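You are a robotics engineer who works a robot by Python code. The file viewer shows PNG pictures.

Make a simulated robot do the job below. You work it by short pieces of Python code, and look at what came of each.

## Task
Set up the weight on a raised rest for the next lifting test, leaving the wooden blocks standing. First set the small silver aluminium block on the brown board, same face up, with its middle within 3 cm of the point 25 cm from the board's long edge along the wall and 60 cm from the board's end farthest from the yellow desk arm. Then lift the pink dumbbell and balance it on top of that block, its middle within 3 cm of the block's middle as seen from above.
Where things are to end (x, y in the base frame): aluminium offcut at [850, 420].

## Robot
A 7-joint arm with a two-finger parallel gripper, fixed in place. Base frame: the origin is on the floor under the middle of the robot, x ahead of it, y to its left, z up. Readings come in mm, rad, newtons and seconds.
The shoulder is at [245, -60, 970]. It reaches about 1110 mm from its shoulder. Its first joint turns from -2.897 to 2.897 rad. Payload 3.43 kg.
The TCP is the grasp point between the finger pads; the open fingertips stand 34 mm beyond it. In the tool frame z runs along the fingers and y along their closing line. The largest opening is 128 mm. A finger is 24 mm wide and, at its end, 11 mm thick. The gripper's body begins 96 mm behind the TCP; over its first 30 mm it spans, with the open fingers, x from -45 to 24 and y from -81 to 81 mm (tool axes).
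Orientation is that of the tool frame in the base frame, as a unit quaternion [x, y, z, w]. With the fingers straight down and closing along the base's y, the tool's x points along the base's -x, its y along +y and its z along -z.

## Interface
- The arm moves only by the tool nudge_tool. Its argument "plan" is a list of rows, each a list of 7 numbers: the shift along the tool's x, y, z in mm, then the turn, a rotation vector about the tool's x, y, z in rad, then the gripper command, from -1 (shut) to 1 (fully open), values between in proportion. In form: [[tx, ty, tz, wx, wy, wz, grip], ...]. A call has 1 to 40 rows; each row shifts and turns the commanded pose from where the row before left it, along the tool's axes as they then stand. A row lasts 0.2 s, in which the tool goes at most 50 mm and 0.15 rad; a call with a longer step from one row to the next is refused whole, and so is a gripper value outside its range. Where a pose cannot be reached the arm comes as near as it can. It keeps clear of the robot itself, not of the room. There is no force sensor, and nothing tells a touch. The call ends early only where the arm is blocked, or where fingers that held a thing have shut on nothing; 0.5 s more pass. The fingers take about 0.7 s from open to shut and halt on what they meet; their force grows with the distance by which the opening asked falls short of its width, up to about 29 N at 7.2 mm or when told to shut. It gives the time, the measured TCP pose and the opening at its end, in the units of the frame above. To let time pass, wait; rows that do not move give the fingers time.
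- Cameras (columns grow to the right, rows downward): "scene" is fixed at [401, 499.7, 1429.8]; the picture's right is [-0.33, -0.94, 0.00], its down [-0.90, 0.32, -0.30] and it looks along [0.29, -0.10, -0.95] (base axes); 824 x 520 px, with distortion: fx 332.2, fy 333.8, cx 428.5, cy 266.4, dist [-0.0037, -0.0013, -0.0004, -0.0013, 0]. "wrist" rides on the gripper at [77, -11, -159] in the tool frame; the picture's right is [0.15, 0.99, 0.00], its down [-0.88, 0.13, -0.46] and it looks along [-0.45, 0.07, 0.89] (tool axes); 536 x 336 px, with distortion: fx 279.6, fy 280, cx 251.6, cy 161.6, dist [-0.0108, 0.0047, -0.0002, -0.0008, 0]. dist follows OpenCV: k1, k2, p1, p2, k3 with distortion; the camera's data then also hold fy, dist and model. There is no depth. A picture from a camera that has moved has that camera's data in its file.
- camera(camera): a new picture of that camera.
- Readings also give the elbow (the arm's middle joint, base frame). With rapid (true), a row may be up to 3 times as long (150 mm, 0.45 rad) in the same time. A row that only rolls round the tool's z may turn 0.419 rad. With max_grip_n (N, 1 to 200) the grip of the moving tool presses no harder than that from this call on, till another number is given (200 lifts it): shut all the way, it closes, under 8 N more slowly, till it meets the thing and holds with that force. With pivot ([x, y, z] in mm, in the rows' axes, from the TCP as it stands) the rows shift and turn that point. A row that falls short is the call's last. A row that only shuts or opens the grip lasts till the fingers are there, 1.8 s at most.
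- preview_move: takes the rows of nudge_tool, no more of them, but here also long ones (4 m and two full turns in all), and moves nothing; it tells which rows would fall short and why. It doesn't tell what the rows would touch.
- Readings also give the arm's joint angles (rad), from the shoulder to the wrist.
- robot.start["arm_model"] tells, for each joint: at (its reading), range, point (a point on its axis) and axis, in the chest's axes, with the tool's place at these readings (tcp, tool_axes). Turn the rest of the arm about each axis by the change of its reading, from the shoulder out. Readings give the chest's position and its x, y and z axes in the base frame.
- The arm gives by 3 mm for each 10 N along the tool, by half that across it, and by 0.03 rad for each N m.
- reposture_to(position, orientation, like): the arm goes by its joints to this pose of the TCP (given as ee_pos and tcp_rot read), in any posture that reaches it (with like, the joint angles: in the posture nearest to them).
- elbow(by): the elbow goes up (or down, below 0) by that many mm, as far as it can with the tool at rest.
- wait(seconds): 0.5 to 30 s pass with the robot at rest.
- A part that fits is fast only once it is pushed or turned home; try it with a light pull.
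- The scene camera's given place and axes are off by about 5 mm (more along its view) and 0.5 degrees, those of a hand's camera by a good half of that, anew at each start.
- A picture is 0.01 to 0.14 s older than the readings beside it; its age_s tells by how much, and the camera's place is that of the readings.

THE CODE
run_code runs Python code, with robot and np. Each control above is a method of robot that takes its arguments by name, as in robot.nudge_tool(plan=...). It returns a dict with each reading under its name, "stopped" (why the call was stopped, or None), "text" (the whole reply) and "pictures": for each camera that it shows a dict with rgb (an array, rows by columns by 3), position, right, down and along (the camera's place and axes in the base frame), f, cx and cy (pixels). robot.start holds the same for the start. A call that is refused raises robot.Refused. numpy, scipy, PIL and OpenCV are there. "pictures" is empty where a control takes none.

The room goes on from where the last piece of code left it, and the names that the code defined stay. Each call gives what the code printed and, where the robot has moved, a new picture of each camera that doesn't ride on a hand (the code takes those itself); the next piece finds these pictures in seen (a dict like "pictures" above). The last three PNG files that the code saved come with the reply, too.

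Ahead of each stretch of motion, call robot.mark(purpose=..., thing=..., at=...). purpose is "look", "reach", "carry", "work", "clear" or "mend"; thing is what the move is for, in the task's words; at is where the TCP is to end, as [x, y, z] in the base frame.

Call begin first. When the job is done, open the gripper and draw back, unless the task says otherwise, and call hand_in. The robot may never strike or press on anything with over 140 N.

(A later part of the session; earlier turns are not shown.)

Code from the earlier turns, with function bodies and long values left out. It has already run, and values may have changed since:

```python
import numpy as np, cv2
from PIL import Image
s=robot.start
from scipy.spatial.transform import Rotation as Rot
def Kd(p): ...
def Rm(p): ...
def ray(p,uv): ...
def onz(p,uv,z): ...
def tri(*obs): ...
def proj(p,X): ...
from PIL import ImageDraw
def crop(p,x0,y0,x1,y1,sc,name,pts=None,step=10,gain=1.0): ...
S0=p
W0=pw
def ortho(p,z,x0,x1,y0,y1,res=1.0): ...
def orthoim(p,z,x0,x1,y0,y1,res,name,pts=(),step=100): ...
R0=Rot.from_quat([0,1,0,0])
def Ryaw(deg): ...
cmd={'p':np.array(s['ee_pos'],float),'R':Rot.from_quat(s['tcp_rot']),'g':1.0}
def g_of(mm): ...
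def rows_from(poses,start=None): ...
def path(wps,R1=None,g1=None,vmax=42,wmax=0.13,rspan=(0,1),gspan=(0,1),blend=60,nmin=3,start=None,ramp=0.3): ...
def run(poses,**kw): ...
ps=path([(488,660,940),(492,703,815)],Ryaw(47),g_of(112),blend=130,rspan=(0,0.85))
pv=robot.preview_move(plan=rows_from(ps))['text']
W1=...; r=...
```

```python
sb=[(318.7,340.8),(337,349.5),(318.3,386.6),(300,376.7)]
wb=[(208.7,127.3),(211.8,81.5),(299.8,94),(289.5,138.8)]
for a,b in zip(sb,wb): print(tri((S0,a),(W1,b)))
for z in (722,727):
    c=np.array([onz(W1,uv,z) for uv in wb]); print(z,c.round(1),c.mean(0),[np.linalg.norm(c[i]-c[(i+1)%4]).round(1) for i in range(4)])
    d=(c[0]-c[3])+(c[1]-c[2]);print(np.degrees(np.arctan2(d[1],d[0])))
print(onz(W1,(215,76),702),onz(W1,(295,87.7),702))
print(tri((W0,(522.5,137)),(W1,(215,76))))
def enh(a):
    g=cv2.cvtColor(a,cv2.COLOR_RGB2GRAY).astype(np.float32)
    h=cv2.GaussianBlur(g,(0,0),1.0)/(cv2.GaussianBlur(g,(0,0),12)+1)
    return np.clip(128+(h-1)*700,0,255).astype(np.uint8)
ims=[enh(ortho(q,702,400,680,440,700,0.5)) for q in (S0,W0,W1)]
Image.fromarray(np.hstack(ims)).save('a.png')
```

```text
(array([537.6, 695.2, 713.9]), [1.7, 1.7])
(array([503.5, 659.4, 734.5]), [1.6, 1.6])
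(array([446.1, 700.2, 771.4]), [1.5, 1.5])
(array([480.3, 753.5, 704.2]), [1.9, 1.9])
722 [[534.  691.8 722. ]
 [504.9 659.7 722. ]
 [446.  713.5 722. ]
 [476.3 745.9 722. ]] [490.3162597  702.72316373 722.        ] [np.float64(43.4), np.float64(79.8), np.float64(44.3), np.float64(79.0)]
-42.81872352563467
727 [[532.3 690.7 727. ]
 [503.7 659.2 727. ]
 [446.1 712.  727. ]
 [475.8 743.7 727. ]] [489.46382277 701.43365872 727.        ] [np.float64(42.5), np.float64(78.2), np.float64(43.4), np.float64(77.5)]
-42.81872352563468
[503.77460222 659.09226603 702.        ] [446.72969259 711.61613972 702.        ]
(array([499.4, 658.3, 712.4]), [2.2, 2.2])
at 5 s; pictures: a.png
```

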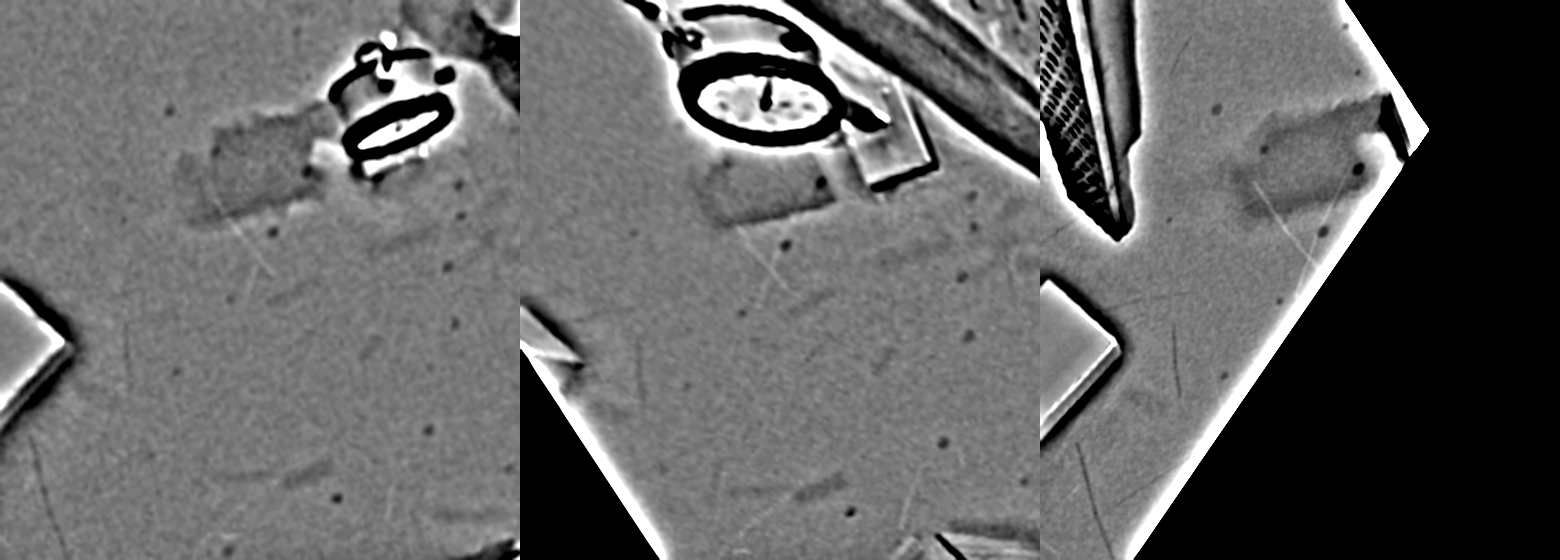

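```python
from scipy.optimize import least_squares
def o2uv(q,px,py): return tuple(proj(q,[680-py*.5,700-px*.5,702])[0])
def refine(im,x,y):
    g=cv2.GaussianBlur(im.astype(np.float32),(0,0),2.0)
    sub=g[y-5:y+6,x-5:x+6]; j,i=np.unravel_index(sub.argmin(),sub.shape); x,y=x-5+i,y-5+j
    dx=0.5*(g[y,x-1]-g[y,x+1])/(g[y,x-1]-2*g[y,x]+g[y,x+1]); dy=0.5*(g[y-1,x]-g[y+1,x])/(g[y-1,x]-2*g[y,x]+g[y+1,x])
    return x+dx,y+dy
sp=[[(307,172),(301,183),(318,169)],[(273,232),(266,245),(283,232)],[(231,299),(222,313),(239,301)],[(177,372),(167,386),(184,375)],
    [(170,110),None,(176,109)],[None,(114,233),(129,219)],[(429,430),(424,442),None],[(336,498),(331,512),None],[(455,324),(449,335),None],[(447,267),(442,278),None],[(461,215),(454,227),None]]
cams={'S':S0,'W0':W0,'W1':W1}
tracks=[]
for t in sp:
    tracks.append(('b',[(n,o2uv(cams[n],*refine(im,*xy))) for n,im,xy in zip(cams,ims,t) if xy]))
tracks+=[('b',[('S',(536.7,225.1)),('W0',(235.5,160.5))]),('b',[('S',(509,256.7)),('W0',(289.5,142.5))]),('b',[('S',(513.2,248)),('W0',(279.5,149.5))])]
tracks+=[('t',[('S',a),('W1',b)]) for a,b in zip(sb,wb)]
def adj(q,e):
    R=Rm(q); R2=R@Rot.from_rotvec(e[3:6]).as_matrix(); o=dict(q)
    o['position']=np.array(q['position'])+R@e[:3]; o['right'],o['down'],o['along']=R2.T; return o
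def ba(tracks):
    X0=[onz(cams[t[1][0][0]],t[1][0][1],710)[:2] for t in tracks]
    def res(x):
        zb,zt=x[:2];es,ew=x[2:8],x[8:14]; cc={n:adj(q,es if n[0]=='S' else ew) for n,q in cams.items()}
        r=[es/np.array([3,3,6,.006,.006,.006]),ew/np.array([1.8,1.8,3,.0035,.0035,.0035])]
        for i,(k,ob) in enumerate(tracks):
            X=[*x[14+2*i:16+2*i],zb if k=='b' else zt]
            for n,uv in ob: r.append((proj(cc[n],X)[0]-uv)/0.4)
        r.append([(zt-zb-25)/3])
        return np.concatenate(r)
    f=least_squares(res,np.r_[710,735,np.zeros(12),np.ravel(X0)],x_scale='jac')
    sd=np.sqrt(np.diag(np.linalg.inv(f.jac.T@f.jac)))
    print(f.x[:14].round(4),sd[:14].round(4),2*f.cost,len(f.fun)-len(f.x)); return f.x
np.set_printoptions(suppress=True)
x=ba(tracks); ZB,ZT,es,ew=x[0],x[1],x[2:8],x[8:14]
W=adj(W1,ew)
c=np.array([onz(W,uv,ZT) for uv in wb]); print(c.round(1),c.mean(0),[np.linalg.norm(c[i]-c[(i+1)%4]).round(1) for i in range(4)])
print(onz(W,(215,76),ZB),onz(W,(295,87.7),ZB))
Rt=Rot.from_quat(r['tcp_rot']);tips=[np.array(r['ee_pos'])+Rt.apply([a,b*57,34]) for a in(-12,0,12) for b in(-1,1)]
crop(W1,140,90,360,190,6,'a.png',pts=proj(W,tips),gain=1.5)
```

```text
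[708.1174 730.3494   0.5773   1.0188  -1.4115  -0.0005  -0.0005  -0.0026
   1.2274   1.2448   1.7895  -0.0035  -0.0015   0.0051] [3.1355 3.832  2.3942 2.5136 2.474  0.0035 0.0034 0.0026 1.504  1.5799
 2.6764 0.0028 0.0018 0.0022] 15.92879342055434 43
[[531.5 692.6 730.3]
 [503.3 661.7 730.3]
 [446.8 713.9 730.3]
 [476.2 745.  730.3]] [489.46564267 703.29739799 730.34944261] [np.float64(41.9), np.float64(76.9), np.float64(42.8), np.float64(76.2)]
[502.83640565 661.45511471 708.11743511] [447.52035022 712.95208927 708.11743511]
at 5 s; pictures: a.png
```

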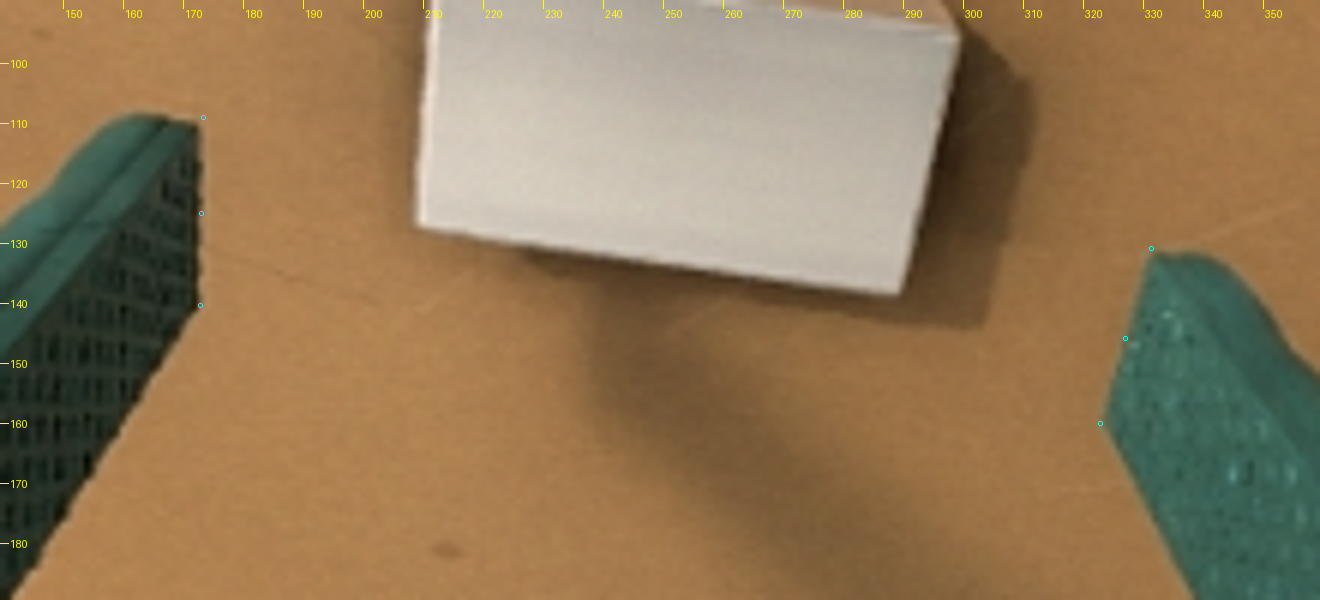

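```python
robot.mark(purpose='reach',thing='small silver aluminium block',at=[489.5,703,747.5])
ps=path([(489.7,702.6,747.5)],vmax=22)
ps+=[(ps[-1][0],ps[-1][1],-1.0)]
r=run(ps); r2=r
W2=robot.camera(camera='wrist')['pictures']['wrist']
crop(W2,0,0,536,336,2,'a.png',step=50)
crop(W2,170,90,330,200,8,'b.png',gain=1.4,pts=proj(adj(W2,ew),c))
```

```text
time: 7.5
ee_pos: [489.4, 703.8, 747.1]
tcp_rot: [-0.399, 0.917, 0.002, 0.0]
opening: 76.6
joint angles: [-1.276, 1.063, 0.017, 0.988, 0.056, 1.086, 0.415]
elbow: [367.7, 338.9, 1159.4]
joints allow a turn about the tool's z of: [3.665, -4.538]
chest position: [259.2, 0.2, 966.7]
chest axes: [[0.9999, 0.0, -0.0137], [0.0, 1.0, 0.0], [0.0137, 0.0, 0.9999]]
stopped None cmd [489.7 702.6 747.5] rot err [0.0037 0.0016 0.0005]
at 8 s; pictures: scene, a.png, b.png
```

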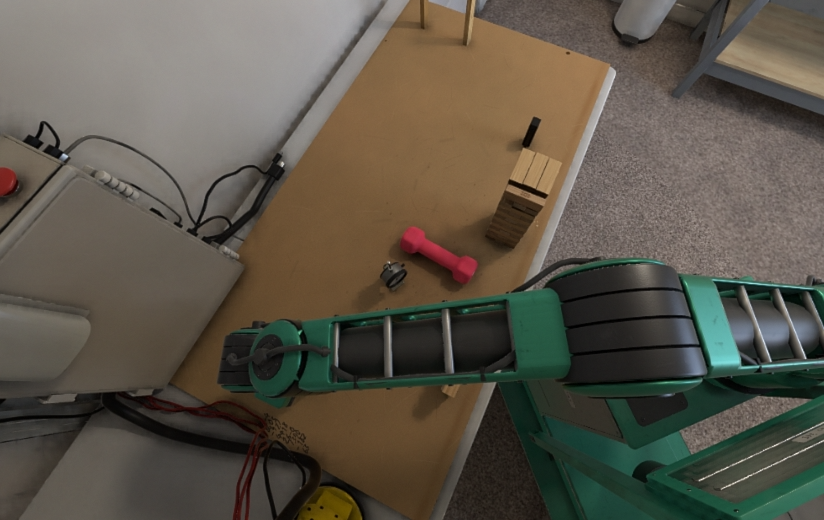

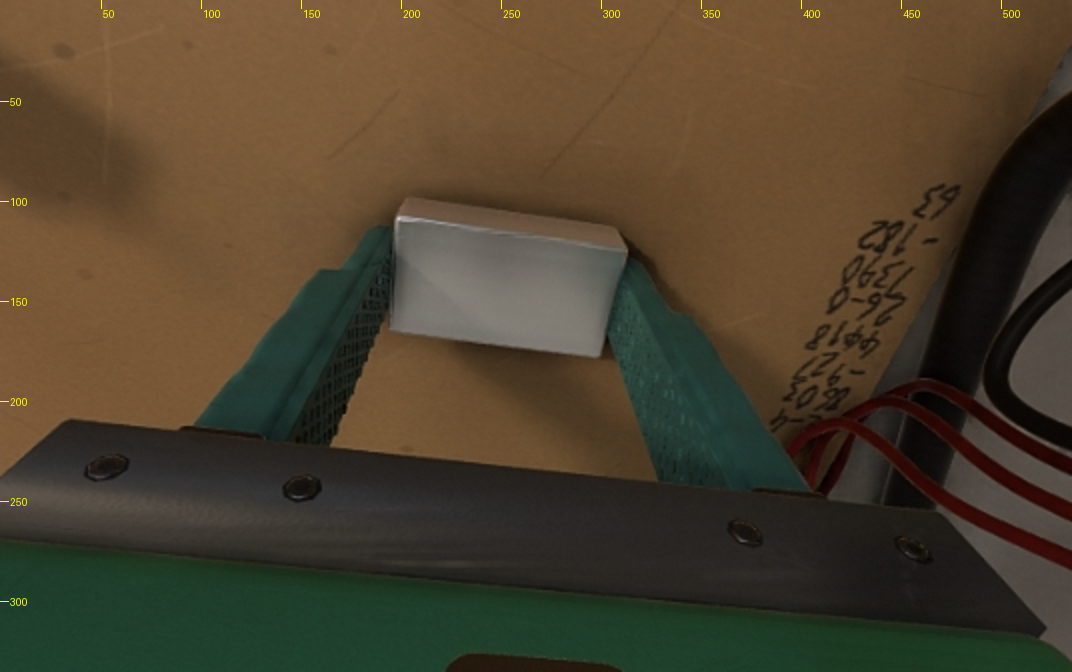

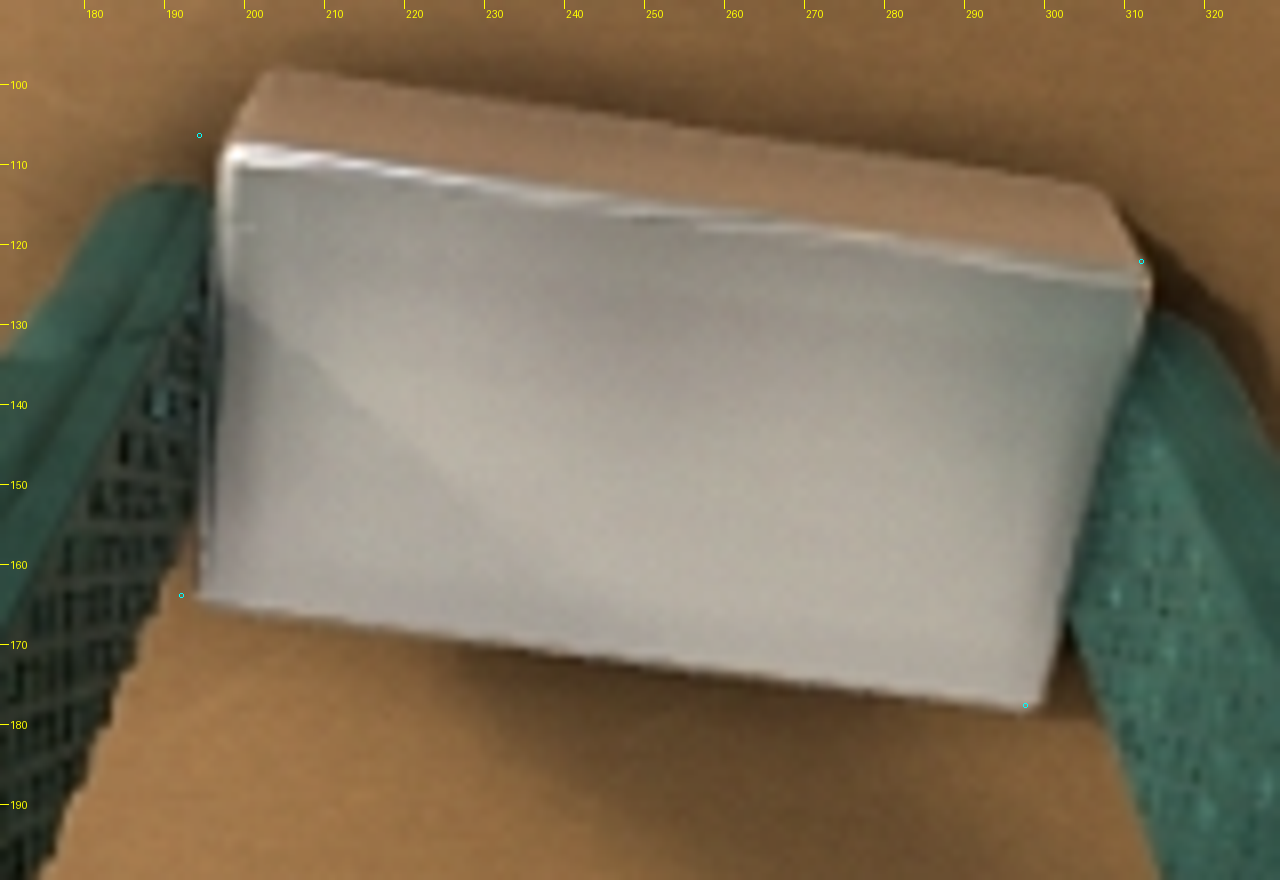

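```python
ps=path([(492,702,840),(710,610,870),(850,420,840),(850,420,753)],Ryaw(38.5),blend=70,rspan=(0.15,0.8),vmax=38)
for z in (750,748,746.5): ps.append((np.array([850,420,z],float),ps[-1][1],-1.0))
pv=robot.preview_move(plan=rows_from(ps))['text'];print(len(ps),pv)
if 'every row' in pv:
    robot.mark(purpose='carry',thing='small silver aluminium block',at=[850,420,746.5])
    r=run(ps); r3=r
    W3=robot.camera(camera='wrist')['pictures']['wrist']
    crop(W3,0,0,536,336,2,'a.png',step=50)
    crop(W3,170,90,330,200,8,'b.png',gain=1.2)
```

```text
24 every row is in reach
time: 9.8
ee_pos: [686.8, 616.5, 867.2]
tcp_rot: [-0.367, 0.93, 0.002, -0.002]
opening: 0.0
joint angles: [-1.011, 0.97, -0.017, 0.867, -0.03, 1.297, 0.278]
elbow: [460.3, 277.1, 1195.1]
joints allow a turn about the tool's z of: [3.665, -4.189]
chest position: [259.2, 0.2, 966.6]
chest axes: [[0.9999, 0.0, -0.0138], [0.0, 1.0, -0.0001], [0.0138, 0.0001, 0.9999]]
stopped in row 11: the held thing left the tool; the commanded pose is now the measured one
stopped stopped in row 11: the held thing left the tool; the commanded pose is now the measured one cmd [850.  420.  746.5] rot err [0.0025 0.0051 0.0798]
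at 10 s; pictures: scene, a.png, b.png
```

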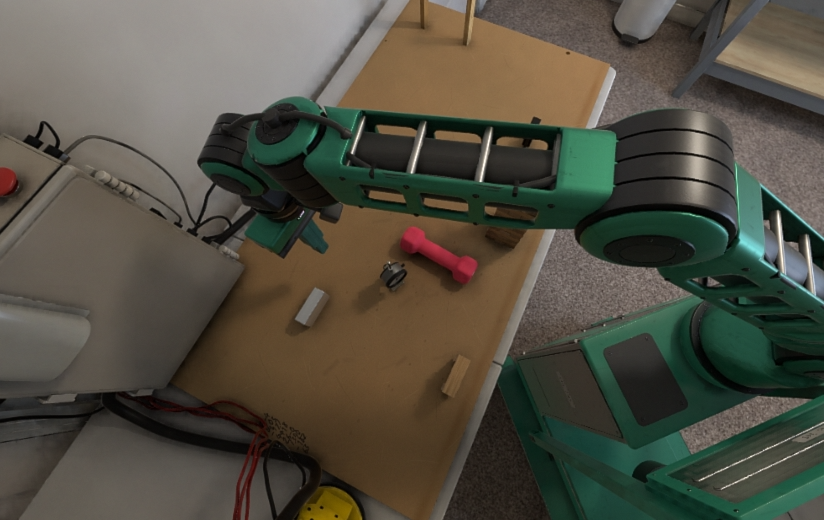

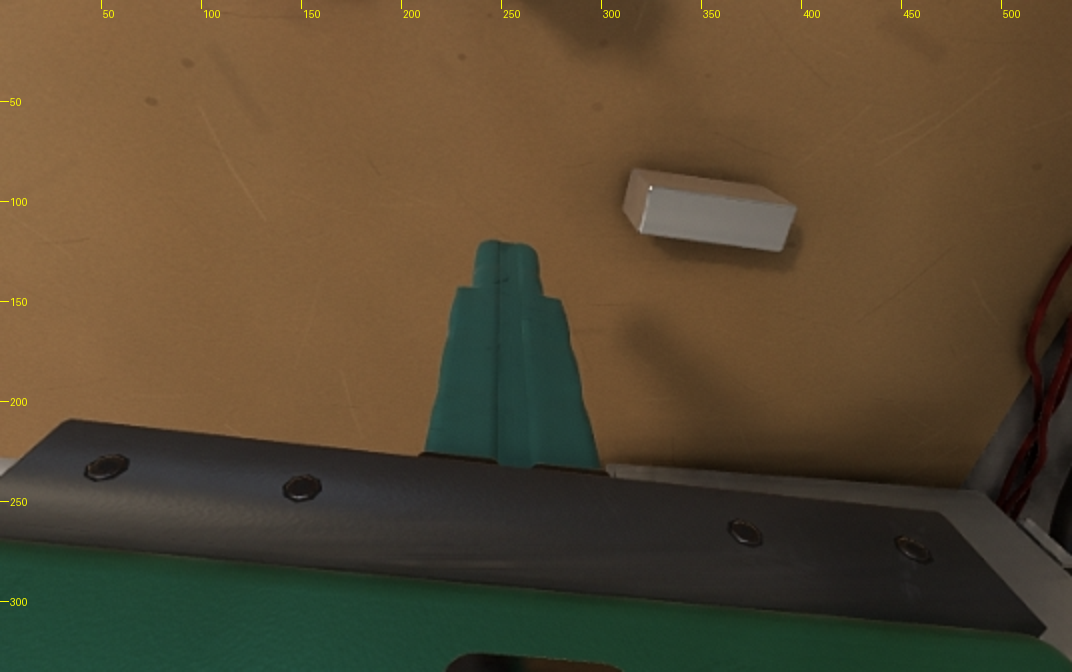

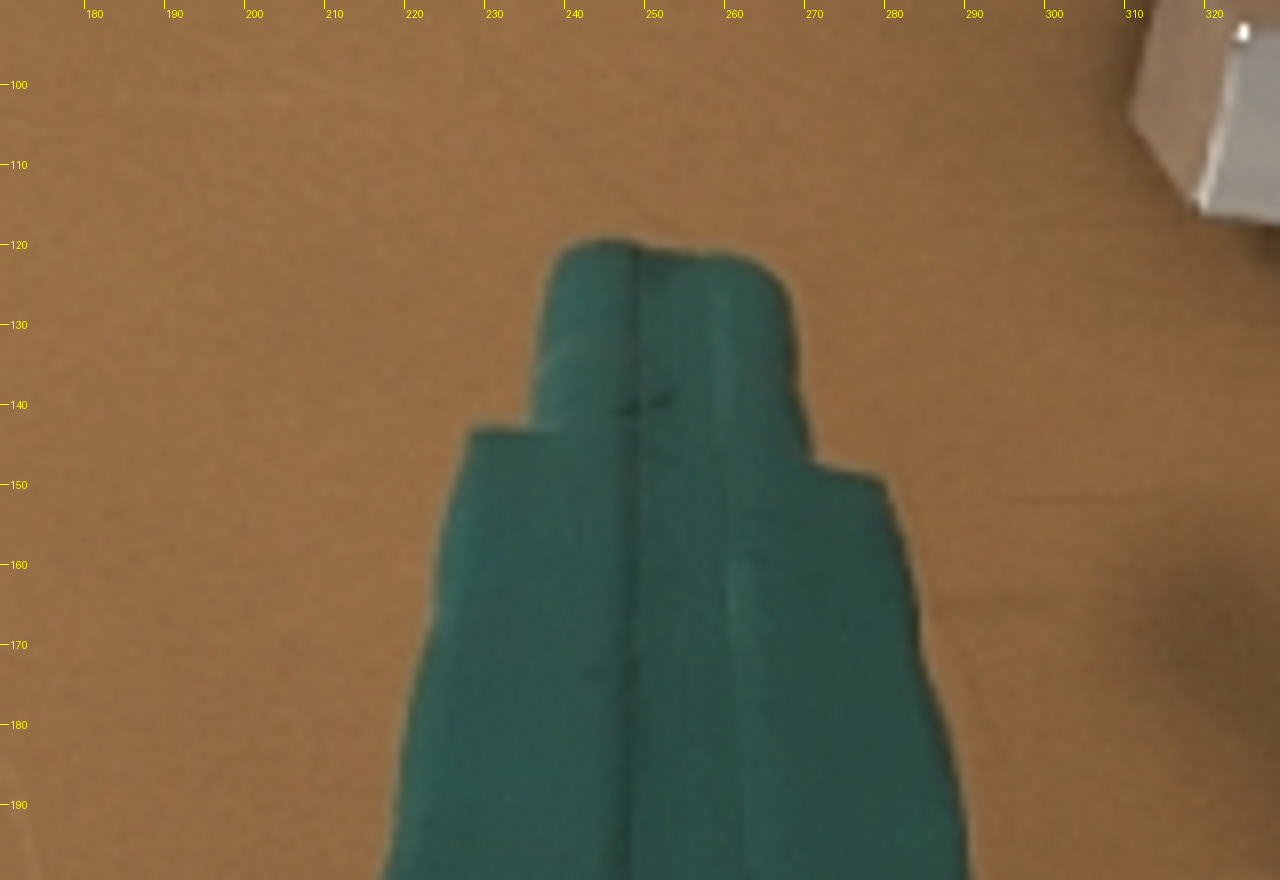

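```python
cmd['p']=np.array(r['ee_pos'],float);cmd['R']=Rot.from_quat(r['tcp_rot']);cmd['g']=-1.0
S3=seen['scene']
def avg(cam,n=12):
    q=[robot.camera(camera=cam)['pictures'][cam] for _ in range(n)]
    o=dict(q[0]); o['flt']=np.mean([a['rgb'].astype(np.float32) for a in q],0); o['rgb']=o['flt'].round().astype(np.uint8)
    print('frame diff',np.abs(q[0]['rgb'].astype(float)-q[1]['rgb']).mean()); return o
W3=avg('wrist');S3=avg('scene')
crop(W3,300,70,410,140,12,'a.png',gain=1.4,step=5)
crop(S3,285,278,340,338,16,'b.png',gain=1.6,step=5)
def rect(q,cs,w,h):
    M=cv2.getPerspectiveTransform(np.float32(cs),np.float32([[0,0],[w,0],[w,h],[0,h]]))
    return cv2.warpPerspective(q.get('flt',q['rgb']).astype(np.float32),M,(w,h),flags=cv2.INTER_CUBIC)
def st(a,sig=40):
    g=a.mean(2); g=cv2.GaussianBlur(g,(0,0),3); m=g[20:-20,20:-20]
    lo,hi=np.percentile(m,[1,99]); A=np.clip((g-lo)/(hi-lo)*255,0,255)
    h=g-cv2.GaussianBlur(g,(0,0),sig); B=np.clip(128+h*25,0,255)
    return np.hstack([A,B]).astype(np.uint8)
t1=rect(W1,[wb[1],wb[2],wb[3],wb[0]],770,430)
wb2=[(194,164.7),(197.3,107),(313.8,123.5),(299.5,178.7)]
t2=rect(W2,[wb2[1],wb2[2],wb2[3],wb2[0]],770,430)
t3=rect(W2,[(202.5,97.7),(307.5,112.8),wb2[2],wb2[1]],770,220)
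t4=rect(W3,[(324,92),(398,102.5),(390.5,125),(319,116)],770,220)
Image.fromarray(np.vstack([st(t) for t in(t1,t2,t3,t4)])).save('c.png')
```

```text
frame diff 1.074017931177446
frame diff 0.8151006659198407
at 10 s; pictures: a.png, b.png, c.png
```

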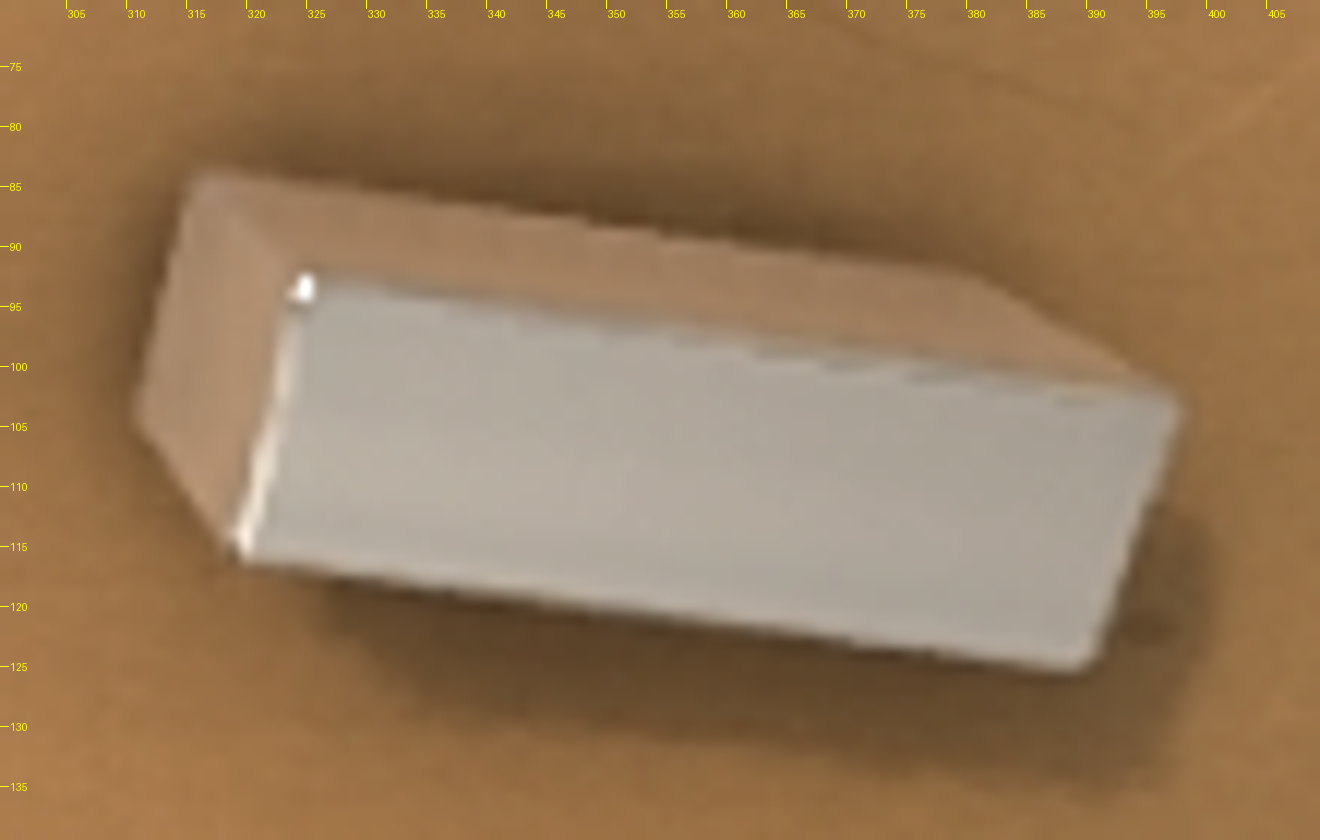

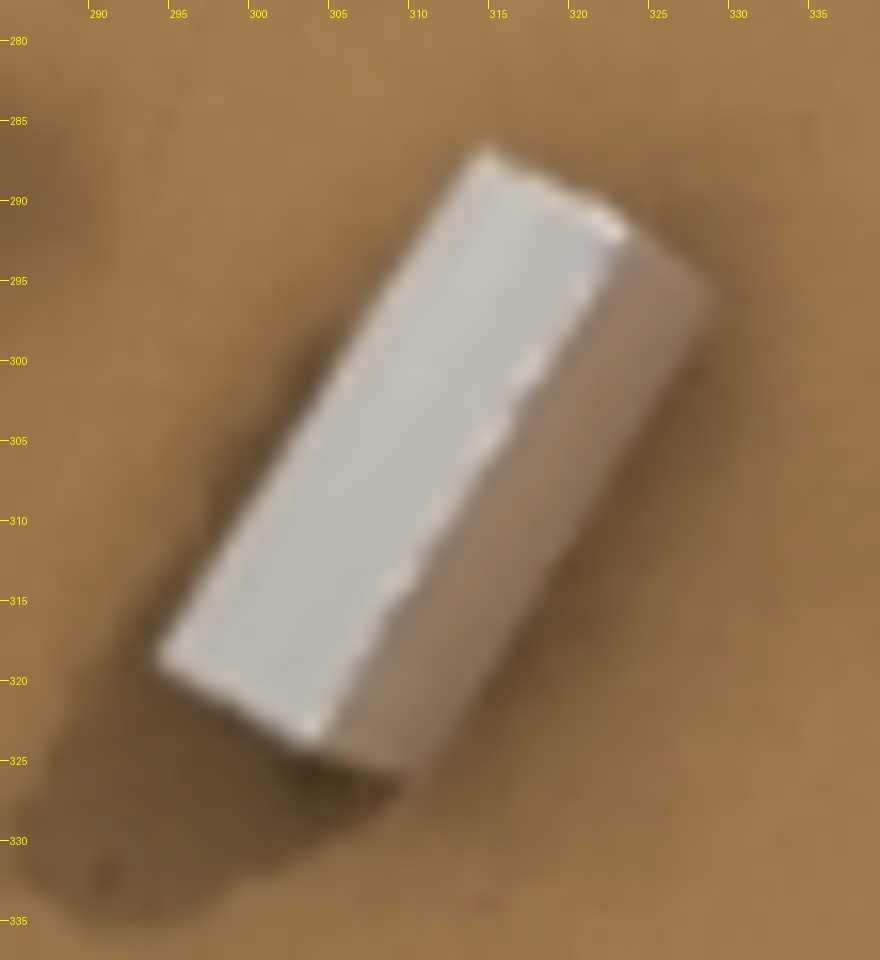

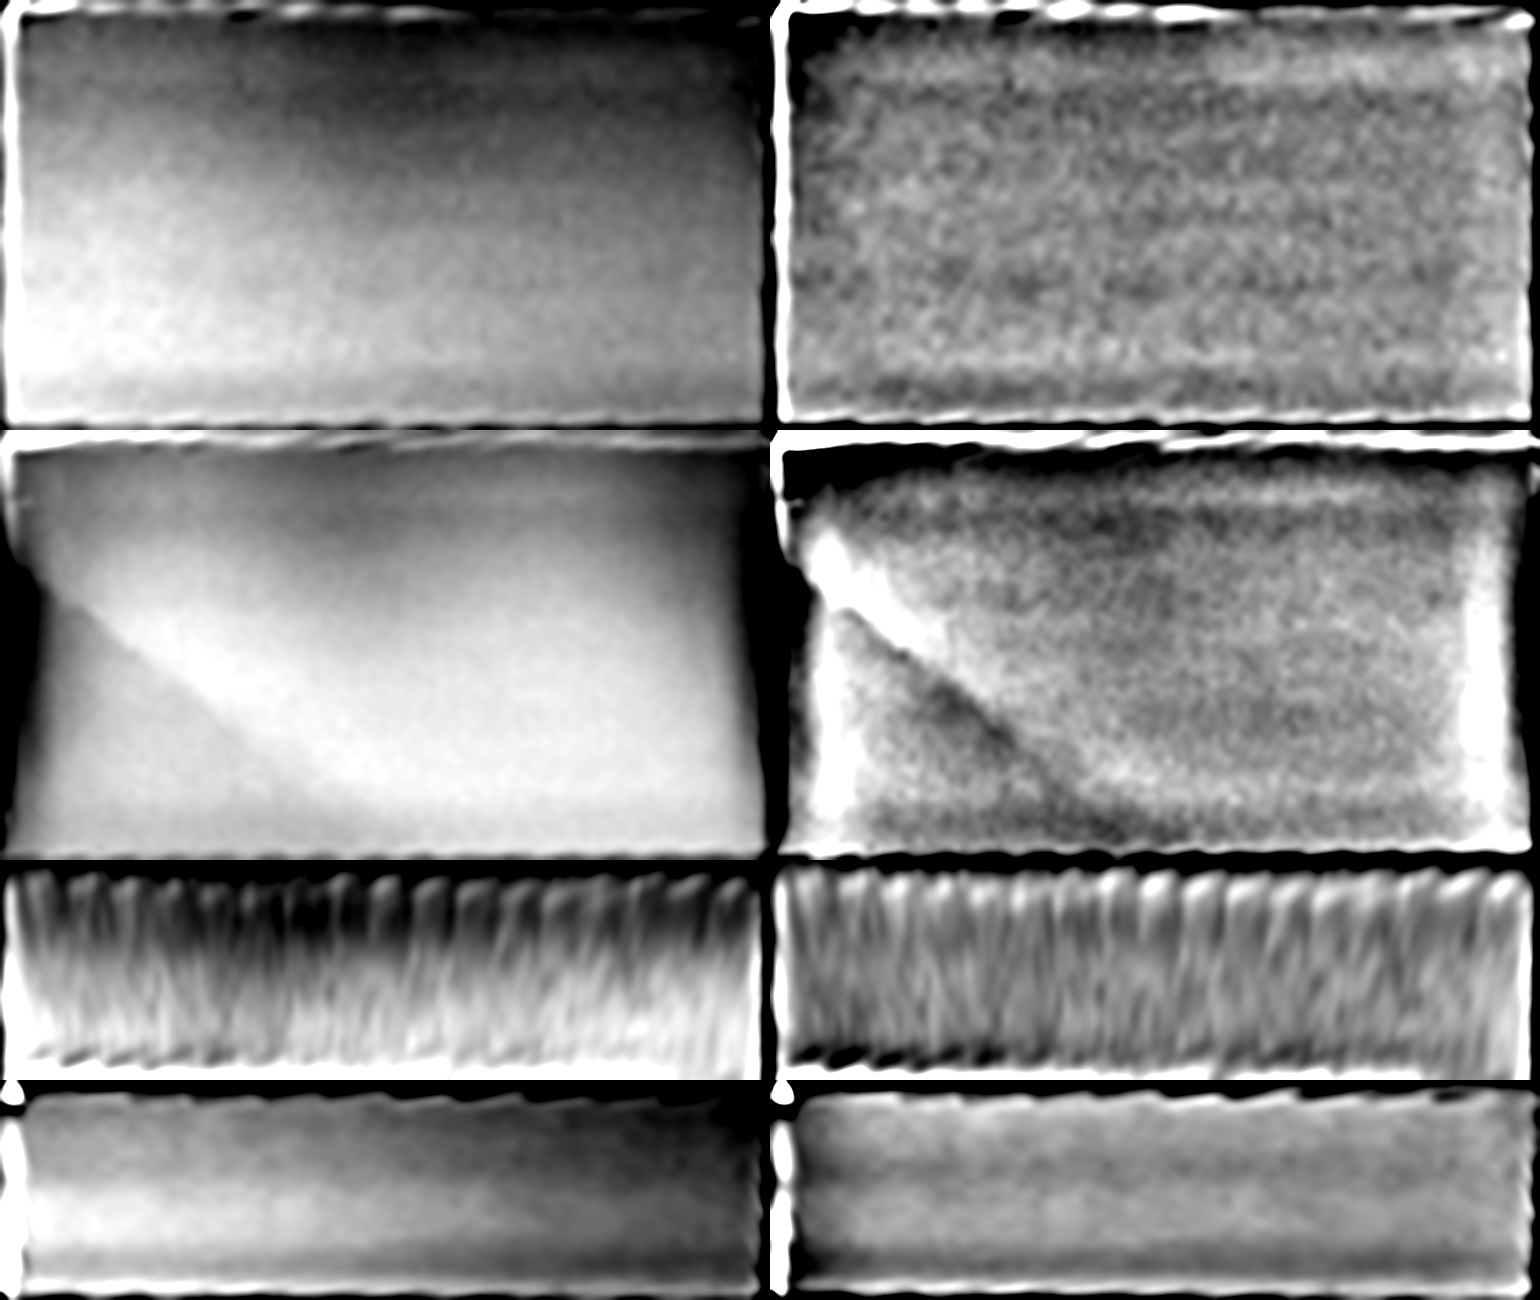

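```python
cams={'S':S0,'W0':W0,'W1':W1,'W2':W2,'W3':W3,'S3':S3}
ims2={n:enh(ortho(adj(cams[n],es if n[0]=='S' else ew),708,440,800,460,860,0.8)) for n in cams}
L=list(ims2.values())
Image.fromarray(np.vstack([np.hstack(L[:3]),np.hstack(L[3:])])).save('a.png')
```

```text
at 10 s; pictures: a.png
```

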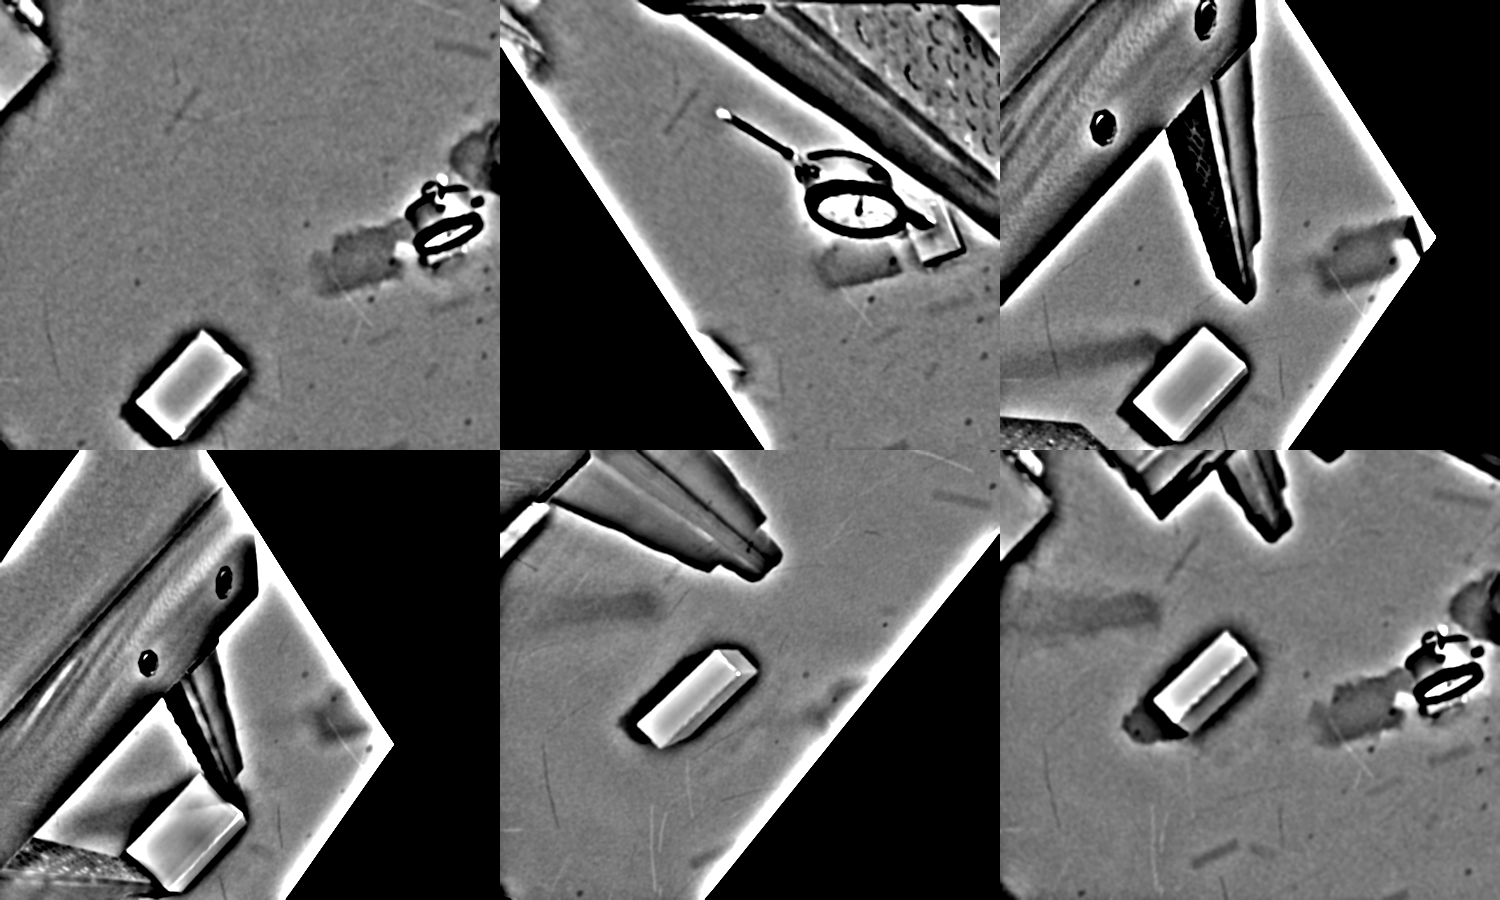

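```python
def spk(n,X,win=3):
    q=cams[n]; uv=proj(adj(q,es if n[0]=='S' else ew),X)[0]; x,y=np.round(uv).astype(int)
    g=q.get('flt',q['rgb']).astype(np.float32).mean(2)
    if not(6<x<g.shape[1]-7 and 6<y<g.shape[0]-7): return None
    sg=max(0.9,1.8*q['f']/np.linalg.norm(np.array(X)-q['position']))
    g=cv2.GaussianBlur(g,(0,0),sg)/cv2.GaussianBlur(g,(0,0),sg*2)
    sub=g[y-win:y+win+1,x-win:x+win+1]; j,i=np.unravel_index(sub.argmin(),sub.shape)
    if i in(0,2*win) or j in (0,2*win): return None
    x,y=x-win+i,y-win+j
    dx=0.5*(g[y,x-1]-g[y,x+1])/(g[y,x-1]-2*g[y,x]+g[y,x+1]); dy=0.5*(g[y-1,x]-g[y+1,x])/(g[y-1,x]-2*g[y,x]+g[y+1,x])
    return (x+dx,y+dy)
def P(px,py): return [800-py*.8,860-px*.8,708]
lst=[((393,261),'S3 W0 W1'),((371,299),'S3 W0 W1 W2'),((344,341),'S3 W0 W1 W2'),((310,386),'S3 W0 W1 W2'),((306,223),'S3 W1 W2 W3'),((335,248),'S3 W1 W3'),
 ((277,291),'W0 W1 W2 W3'),((137,282),'S W1 W3'),((385,175),'S3 W3'),((468,423),'S3 W0'),((485,356),'S3 W0'),((480,321),'S3 W0'),((488,289),'S3 W0'),((79,442),'S3 W1 W3')]
tr=[]
for xy,ns in lst:
    ob=[(n,spk(n,P(*xy),4 if n=='W2' else 3)) for n in ns.split()]; ob=[o for o in ob if o[1]]
    if len(ob)>1: tr.append(ob)
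tr+=[t[1] for t in tracks[11:14]]
print([len(t) for t in tr])
# box corners: (a along length [+ toward +x,-y], b across [+ far], top?)
bx=[(0,'S',(1,1,1),sb[0]),(0,'S',(1,-1,1),sb[1]),(0,'S',(-1,-1,1),sb[2]),(0,'S',(-1,1,1),sb[3]),
(0,'W1',(1,1,1),wb[0]),(0,'W1',(1,-1,1),wb[1]),(0,'W1',(-1,-1,1),wb[2]),(0,'W1',(-1,1,1),wb[3]),(0,'W1',(1,-1,0),(215,76)),(0,'W1',(-1,-1,0),(295,87.7)),
(1,'W2',(1,1,1),wb2[0]),(1,'W2',(1,-1,1),wb2[1]),(1,'W2',(-1,-1,1),wb2[2]),(1,'W2',(-1,1,1),wb2[3]),(1,'W2',(1,-1,0),(202.5,97.7)),(1,'W2',(-1,-1,0),(307.5,112.8)),
(2,'W3',(1,1,1),(319,116.3)),(2,'W3',(1,-1,1),(324,92)),(2,'W3',(-1,-1,1),(398.5,102)),(2,'W3',(-1,1,1),(390.5,126)),(2,'W3',(1,-1,0),(315.5,83.3)),(2,'W3',(-1,-1,0),(380.5,92)),(2,'W3',(1,1,0),(310.3,104.5)),
(2,'S3',(1,1,1),(314.5,286.2)),(2,'S3',(1,-1,1),(324.2,291.3)),(2,'S3',(-1,-1,1),(304.2,324.7)),(2,'S3',(-1,1,1),(293.8,319.2)),(2,'S3',(1,-1,0),(329.7,296)),(2,'S3',(-1,-1,0),(310.7,326.5))]
fing=[('W1',(12,-57,34),(172.5,110)),('W1',(-12,-57,34),(172.3,141)),('W1',(12,57,34),(331.5,131.3)),('W1',(-12,57,34),(323.5,160))]
tcp1=(np.array([491.5,703.8,817.5]),Rot.from_quat([-0.399,0.917,0.003,0.001]))
def corner(pose,dims,zb,k,side):
    Lb,Wb,Hb=dims
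    if side: Wb,Hb=Hb,Wb
    u=np.array([np.cos(pose[2]),np.sin(pose[2])]);v=np.array([-u[1],u[0]])
    return [*(pose[:2]+k[0]*Lb/2*u+k[1]*Wb/2*v),zb+k[2]*Hb]
WN=['W0','W1','W2','W3']
def res(x):
    zb=x[0];dims=x[1:4];poses=x[4:13].reshape(3,3);e_s,e_w=x[13:19],x[19:25];ei=x[25:49].reshape(4,6);X=x[49:].reshape(-1,2)
    cc={n:adj(q,e_s if n[0]=='S' else e_w+ei[WN.index(n)]) for n,q in cams.items()}
    r=[e_s/np.array([3,3,6,.006,.006,.006]),e_w/np.array([1.8,1.8,3,.0035,.0035,.0035]),(ei/np.array([.4,.4,.4,.001,.001,.001])).ravel()]
    for Xi,ob in zip(X,tr):
        for n,uv in ob: r.append((proj(cc[n],[*Xi,zb])[0]-uv)/0.3)
    for i,n,k,uv in bx: r.append((proj(cc[n],corner(poses[i],dims,zb,k,i==2))[0]-uv)/0.5)
    for n,t,uv in fing: r.append((proj(adj(W1,e_w),tcp1[0]+tcp1[1].apply(t))[0]-uv)/1.0)
    return np.concatenate(r)
x0=np.r_[708,77,43,22,489,703,-.75,489,703,-.75,610,690,-.85,es,ew,np.zeros(24),np.ravel([onz(cams[t[0][0]],t[0][1],708)[:2] for t in tr])]
f=least_squares(res,x0,x_scale='jac',loss='soft_l1',f_scale=2); sd=np.sqrt(np.diag(np.linalg.inv(f.jac.T@f.jac)))
print(f.x[:25].round(4),sd[:25].round(3),2*f.cost,len(f.fun)-len(f.x)); print(np.degrees(f.x[[6,9,12]]))
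ZB=f.x[0];dims=f.x[1:4];bpose=f.x[10:13];es=f.x[13:19];ew=f.x[19:25]
crop(W2,100,100,215,225,8,'a.png',gain=2.2);crop(W2,290,115,410,255,8,'b.png',gain=1.8);crop(W3,200,110,310,240,8,'c.png',gain=2.2)
```

```text
[3, 4, 4, 4, 4, 3, 4, 3, 2, 2, 2, 2, 2, 2, 2, 2, 2]
[707.0708  76.1001  42.0827  24.1577 489.2673 703.4319  -0.7508 488.024
 703.725   -0.7561 606.1832 689.4871  -0.8074  -0.2535   0.9344  -0.9872
  -0.0009  -0.0004  -0.0033   1.1565   0.4622   2.4836  -0.0052  -0.0007
   0.0047] [1.356 0.27  0.291 0.363 0.573 0.649 0.005 0.57  0.662 0.004 0.654 0.701
 0.005 2.097 2.308 1.346 0.003 0.003 0.002 0.458 0.632 1.178 0.003 0.001
 0.002] 54.26023587666784 113
[-43.01517778 -43.31920458 -46.2617673 ]
at 10 s; pictures: a.png, b.png, c.png
```

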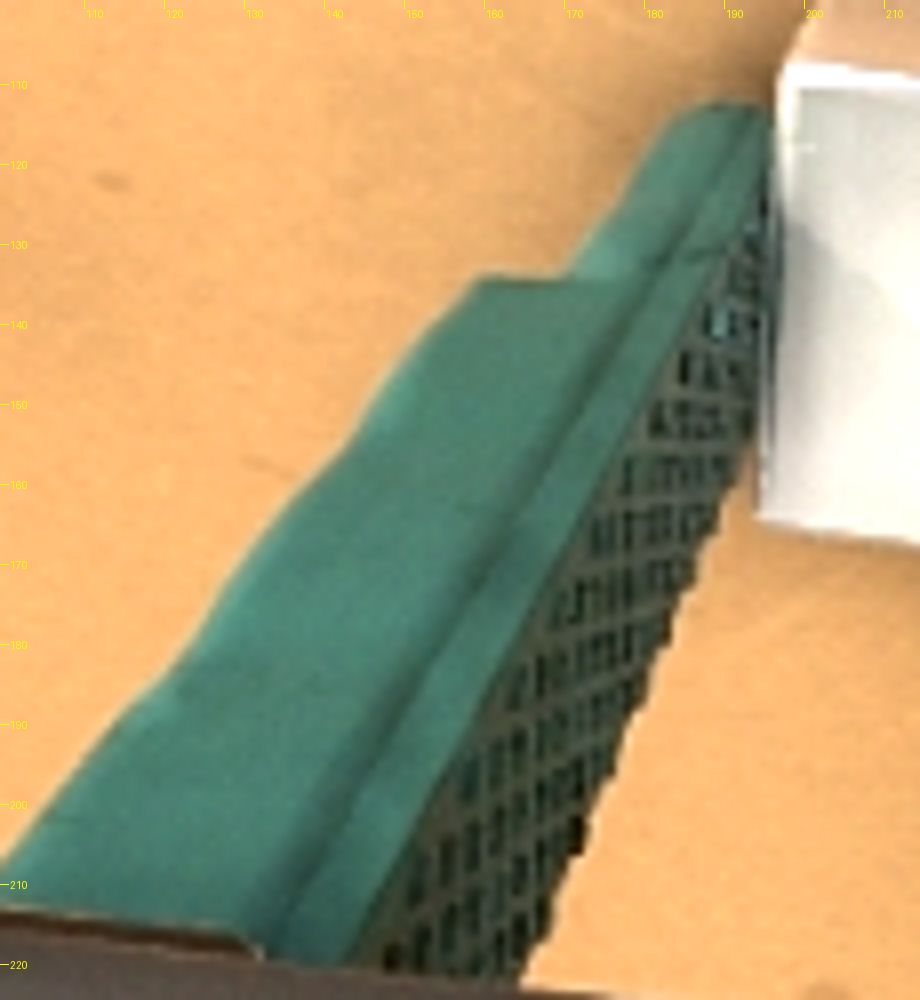

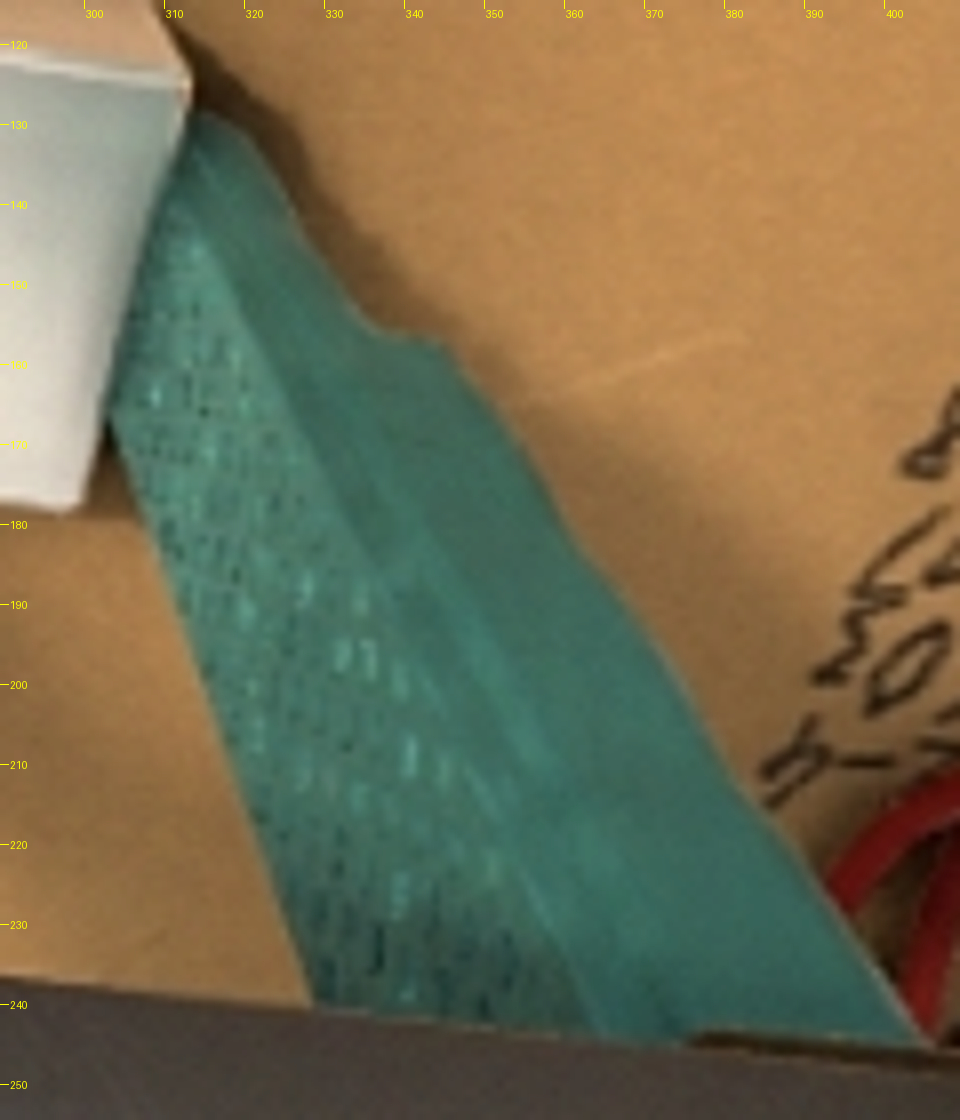

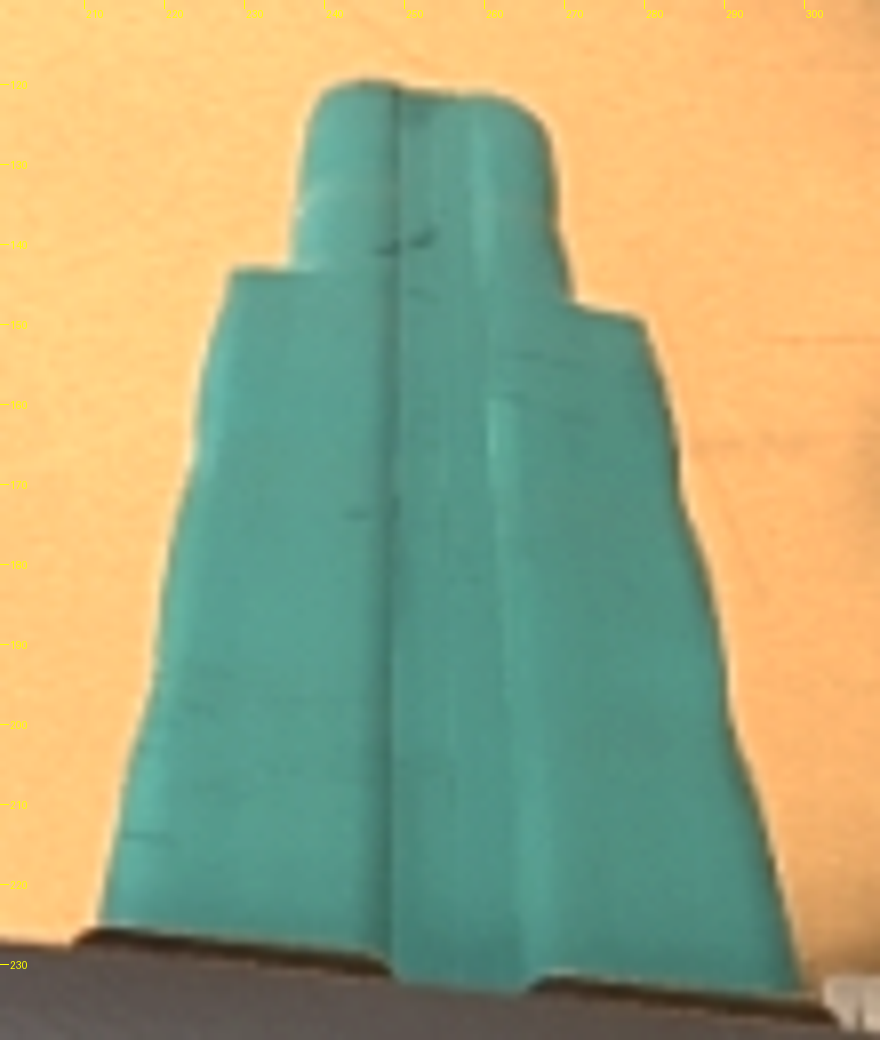

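```python
def run(poses,**kw):
    r=robot.nudge_tool(plan=rows_from(poses),**kw)
    cmd['p'],cmd['R'],cmd['g']=poses[-1]
    if r['stopped']: cmd['p']=np.array(r['ee_pos'],float);cmd['R']=Rot.from_quat(r['tcp_rot'])
    print(r['text']); print('stopped',r['stopped'],'cmd',cmd['p'].round(1),'rot err',(Rot.from_quat(r['tcp_rot'])*cmd['R'].inv()).as_rotvec().round(4))
    return r
ps=path([(606.4,688.8,825),(606.4,688.8,746)],Ryaw(43.7),g_of(108),blend=45,rspan=(0,0.6),gspan=(-1,1e-6),vmax=24)
ps+=[(ps[-1][0],ps[-1][1],-1.0)]
pv=robot.preview_move(plan=rows_from(ps))['text'];print(len(ps),pv)
if 'every row' in pv:
    robot.mark(purpose='mend',thing='small silver aluminium block',at=[606.4,688.8,746])
    r=run(ps); r4=r
    W4=avg('wrist')
    crop(W4,0,0,536,336,2,'a.png',step=50)
    cs=[corner(bpose,dims,ZB,k,True) for k in [(1,-1,1),(-1,-1,1),(-1,1,1),(1,1,1),(1,-1,0),(-1,-1,0)]]
    crop(W4,170,90,330,210,8,'b.png',gain=1.3,pts=proj(adj(W4,ew),cs))
```

```text
11 every row is in reach
time: 13.4
ee_pos: [608.9, 689.2, 744.9]
tcp_rot: [-0.37, 0.929, 0.0, 0.0]
opening: 76.9
joint angles: [-1.136, 1.168, 0.002, 0.771, 0.037, 1.199, 0.346]
elbow: [424.5, 334.5, 1109.9]
joints allow a turn about the tool's z of: [3.491, -4.189]
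chest position: [259.2, 0.2, 966.7]
chest axes: [[0.9999, 0.0, -0.0137], [0.0, 1.0, -0.0001], [0.0137, 0.0001, 0.9999]]
stopped None cmd [606.4 688.8 746. ] rot err [ 0.     -0.     -0.0047]
frame diff 5.239218712982706
at 13 s; pictures: scene, a.png, b.png
```

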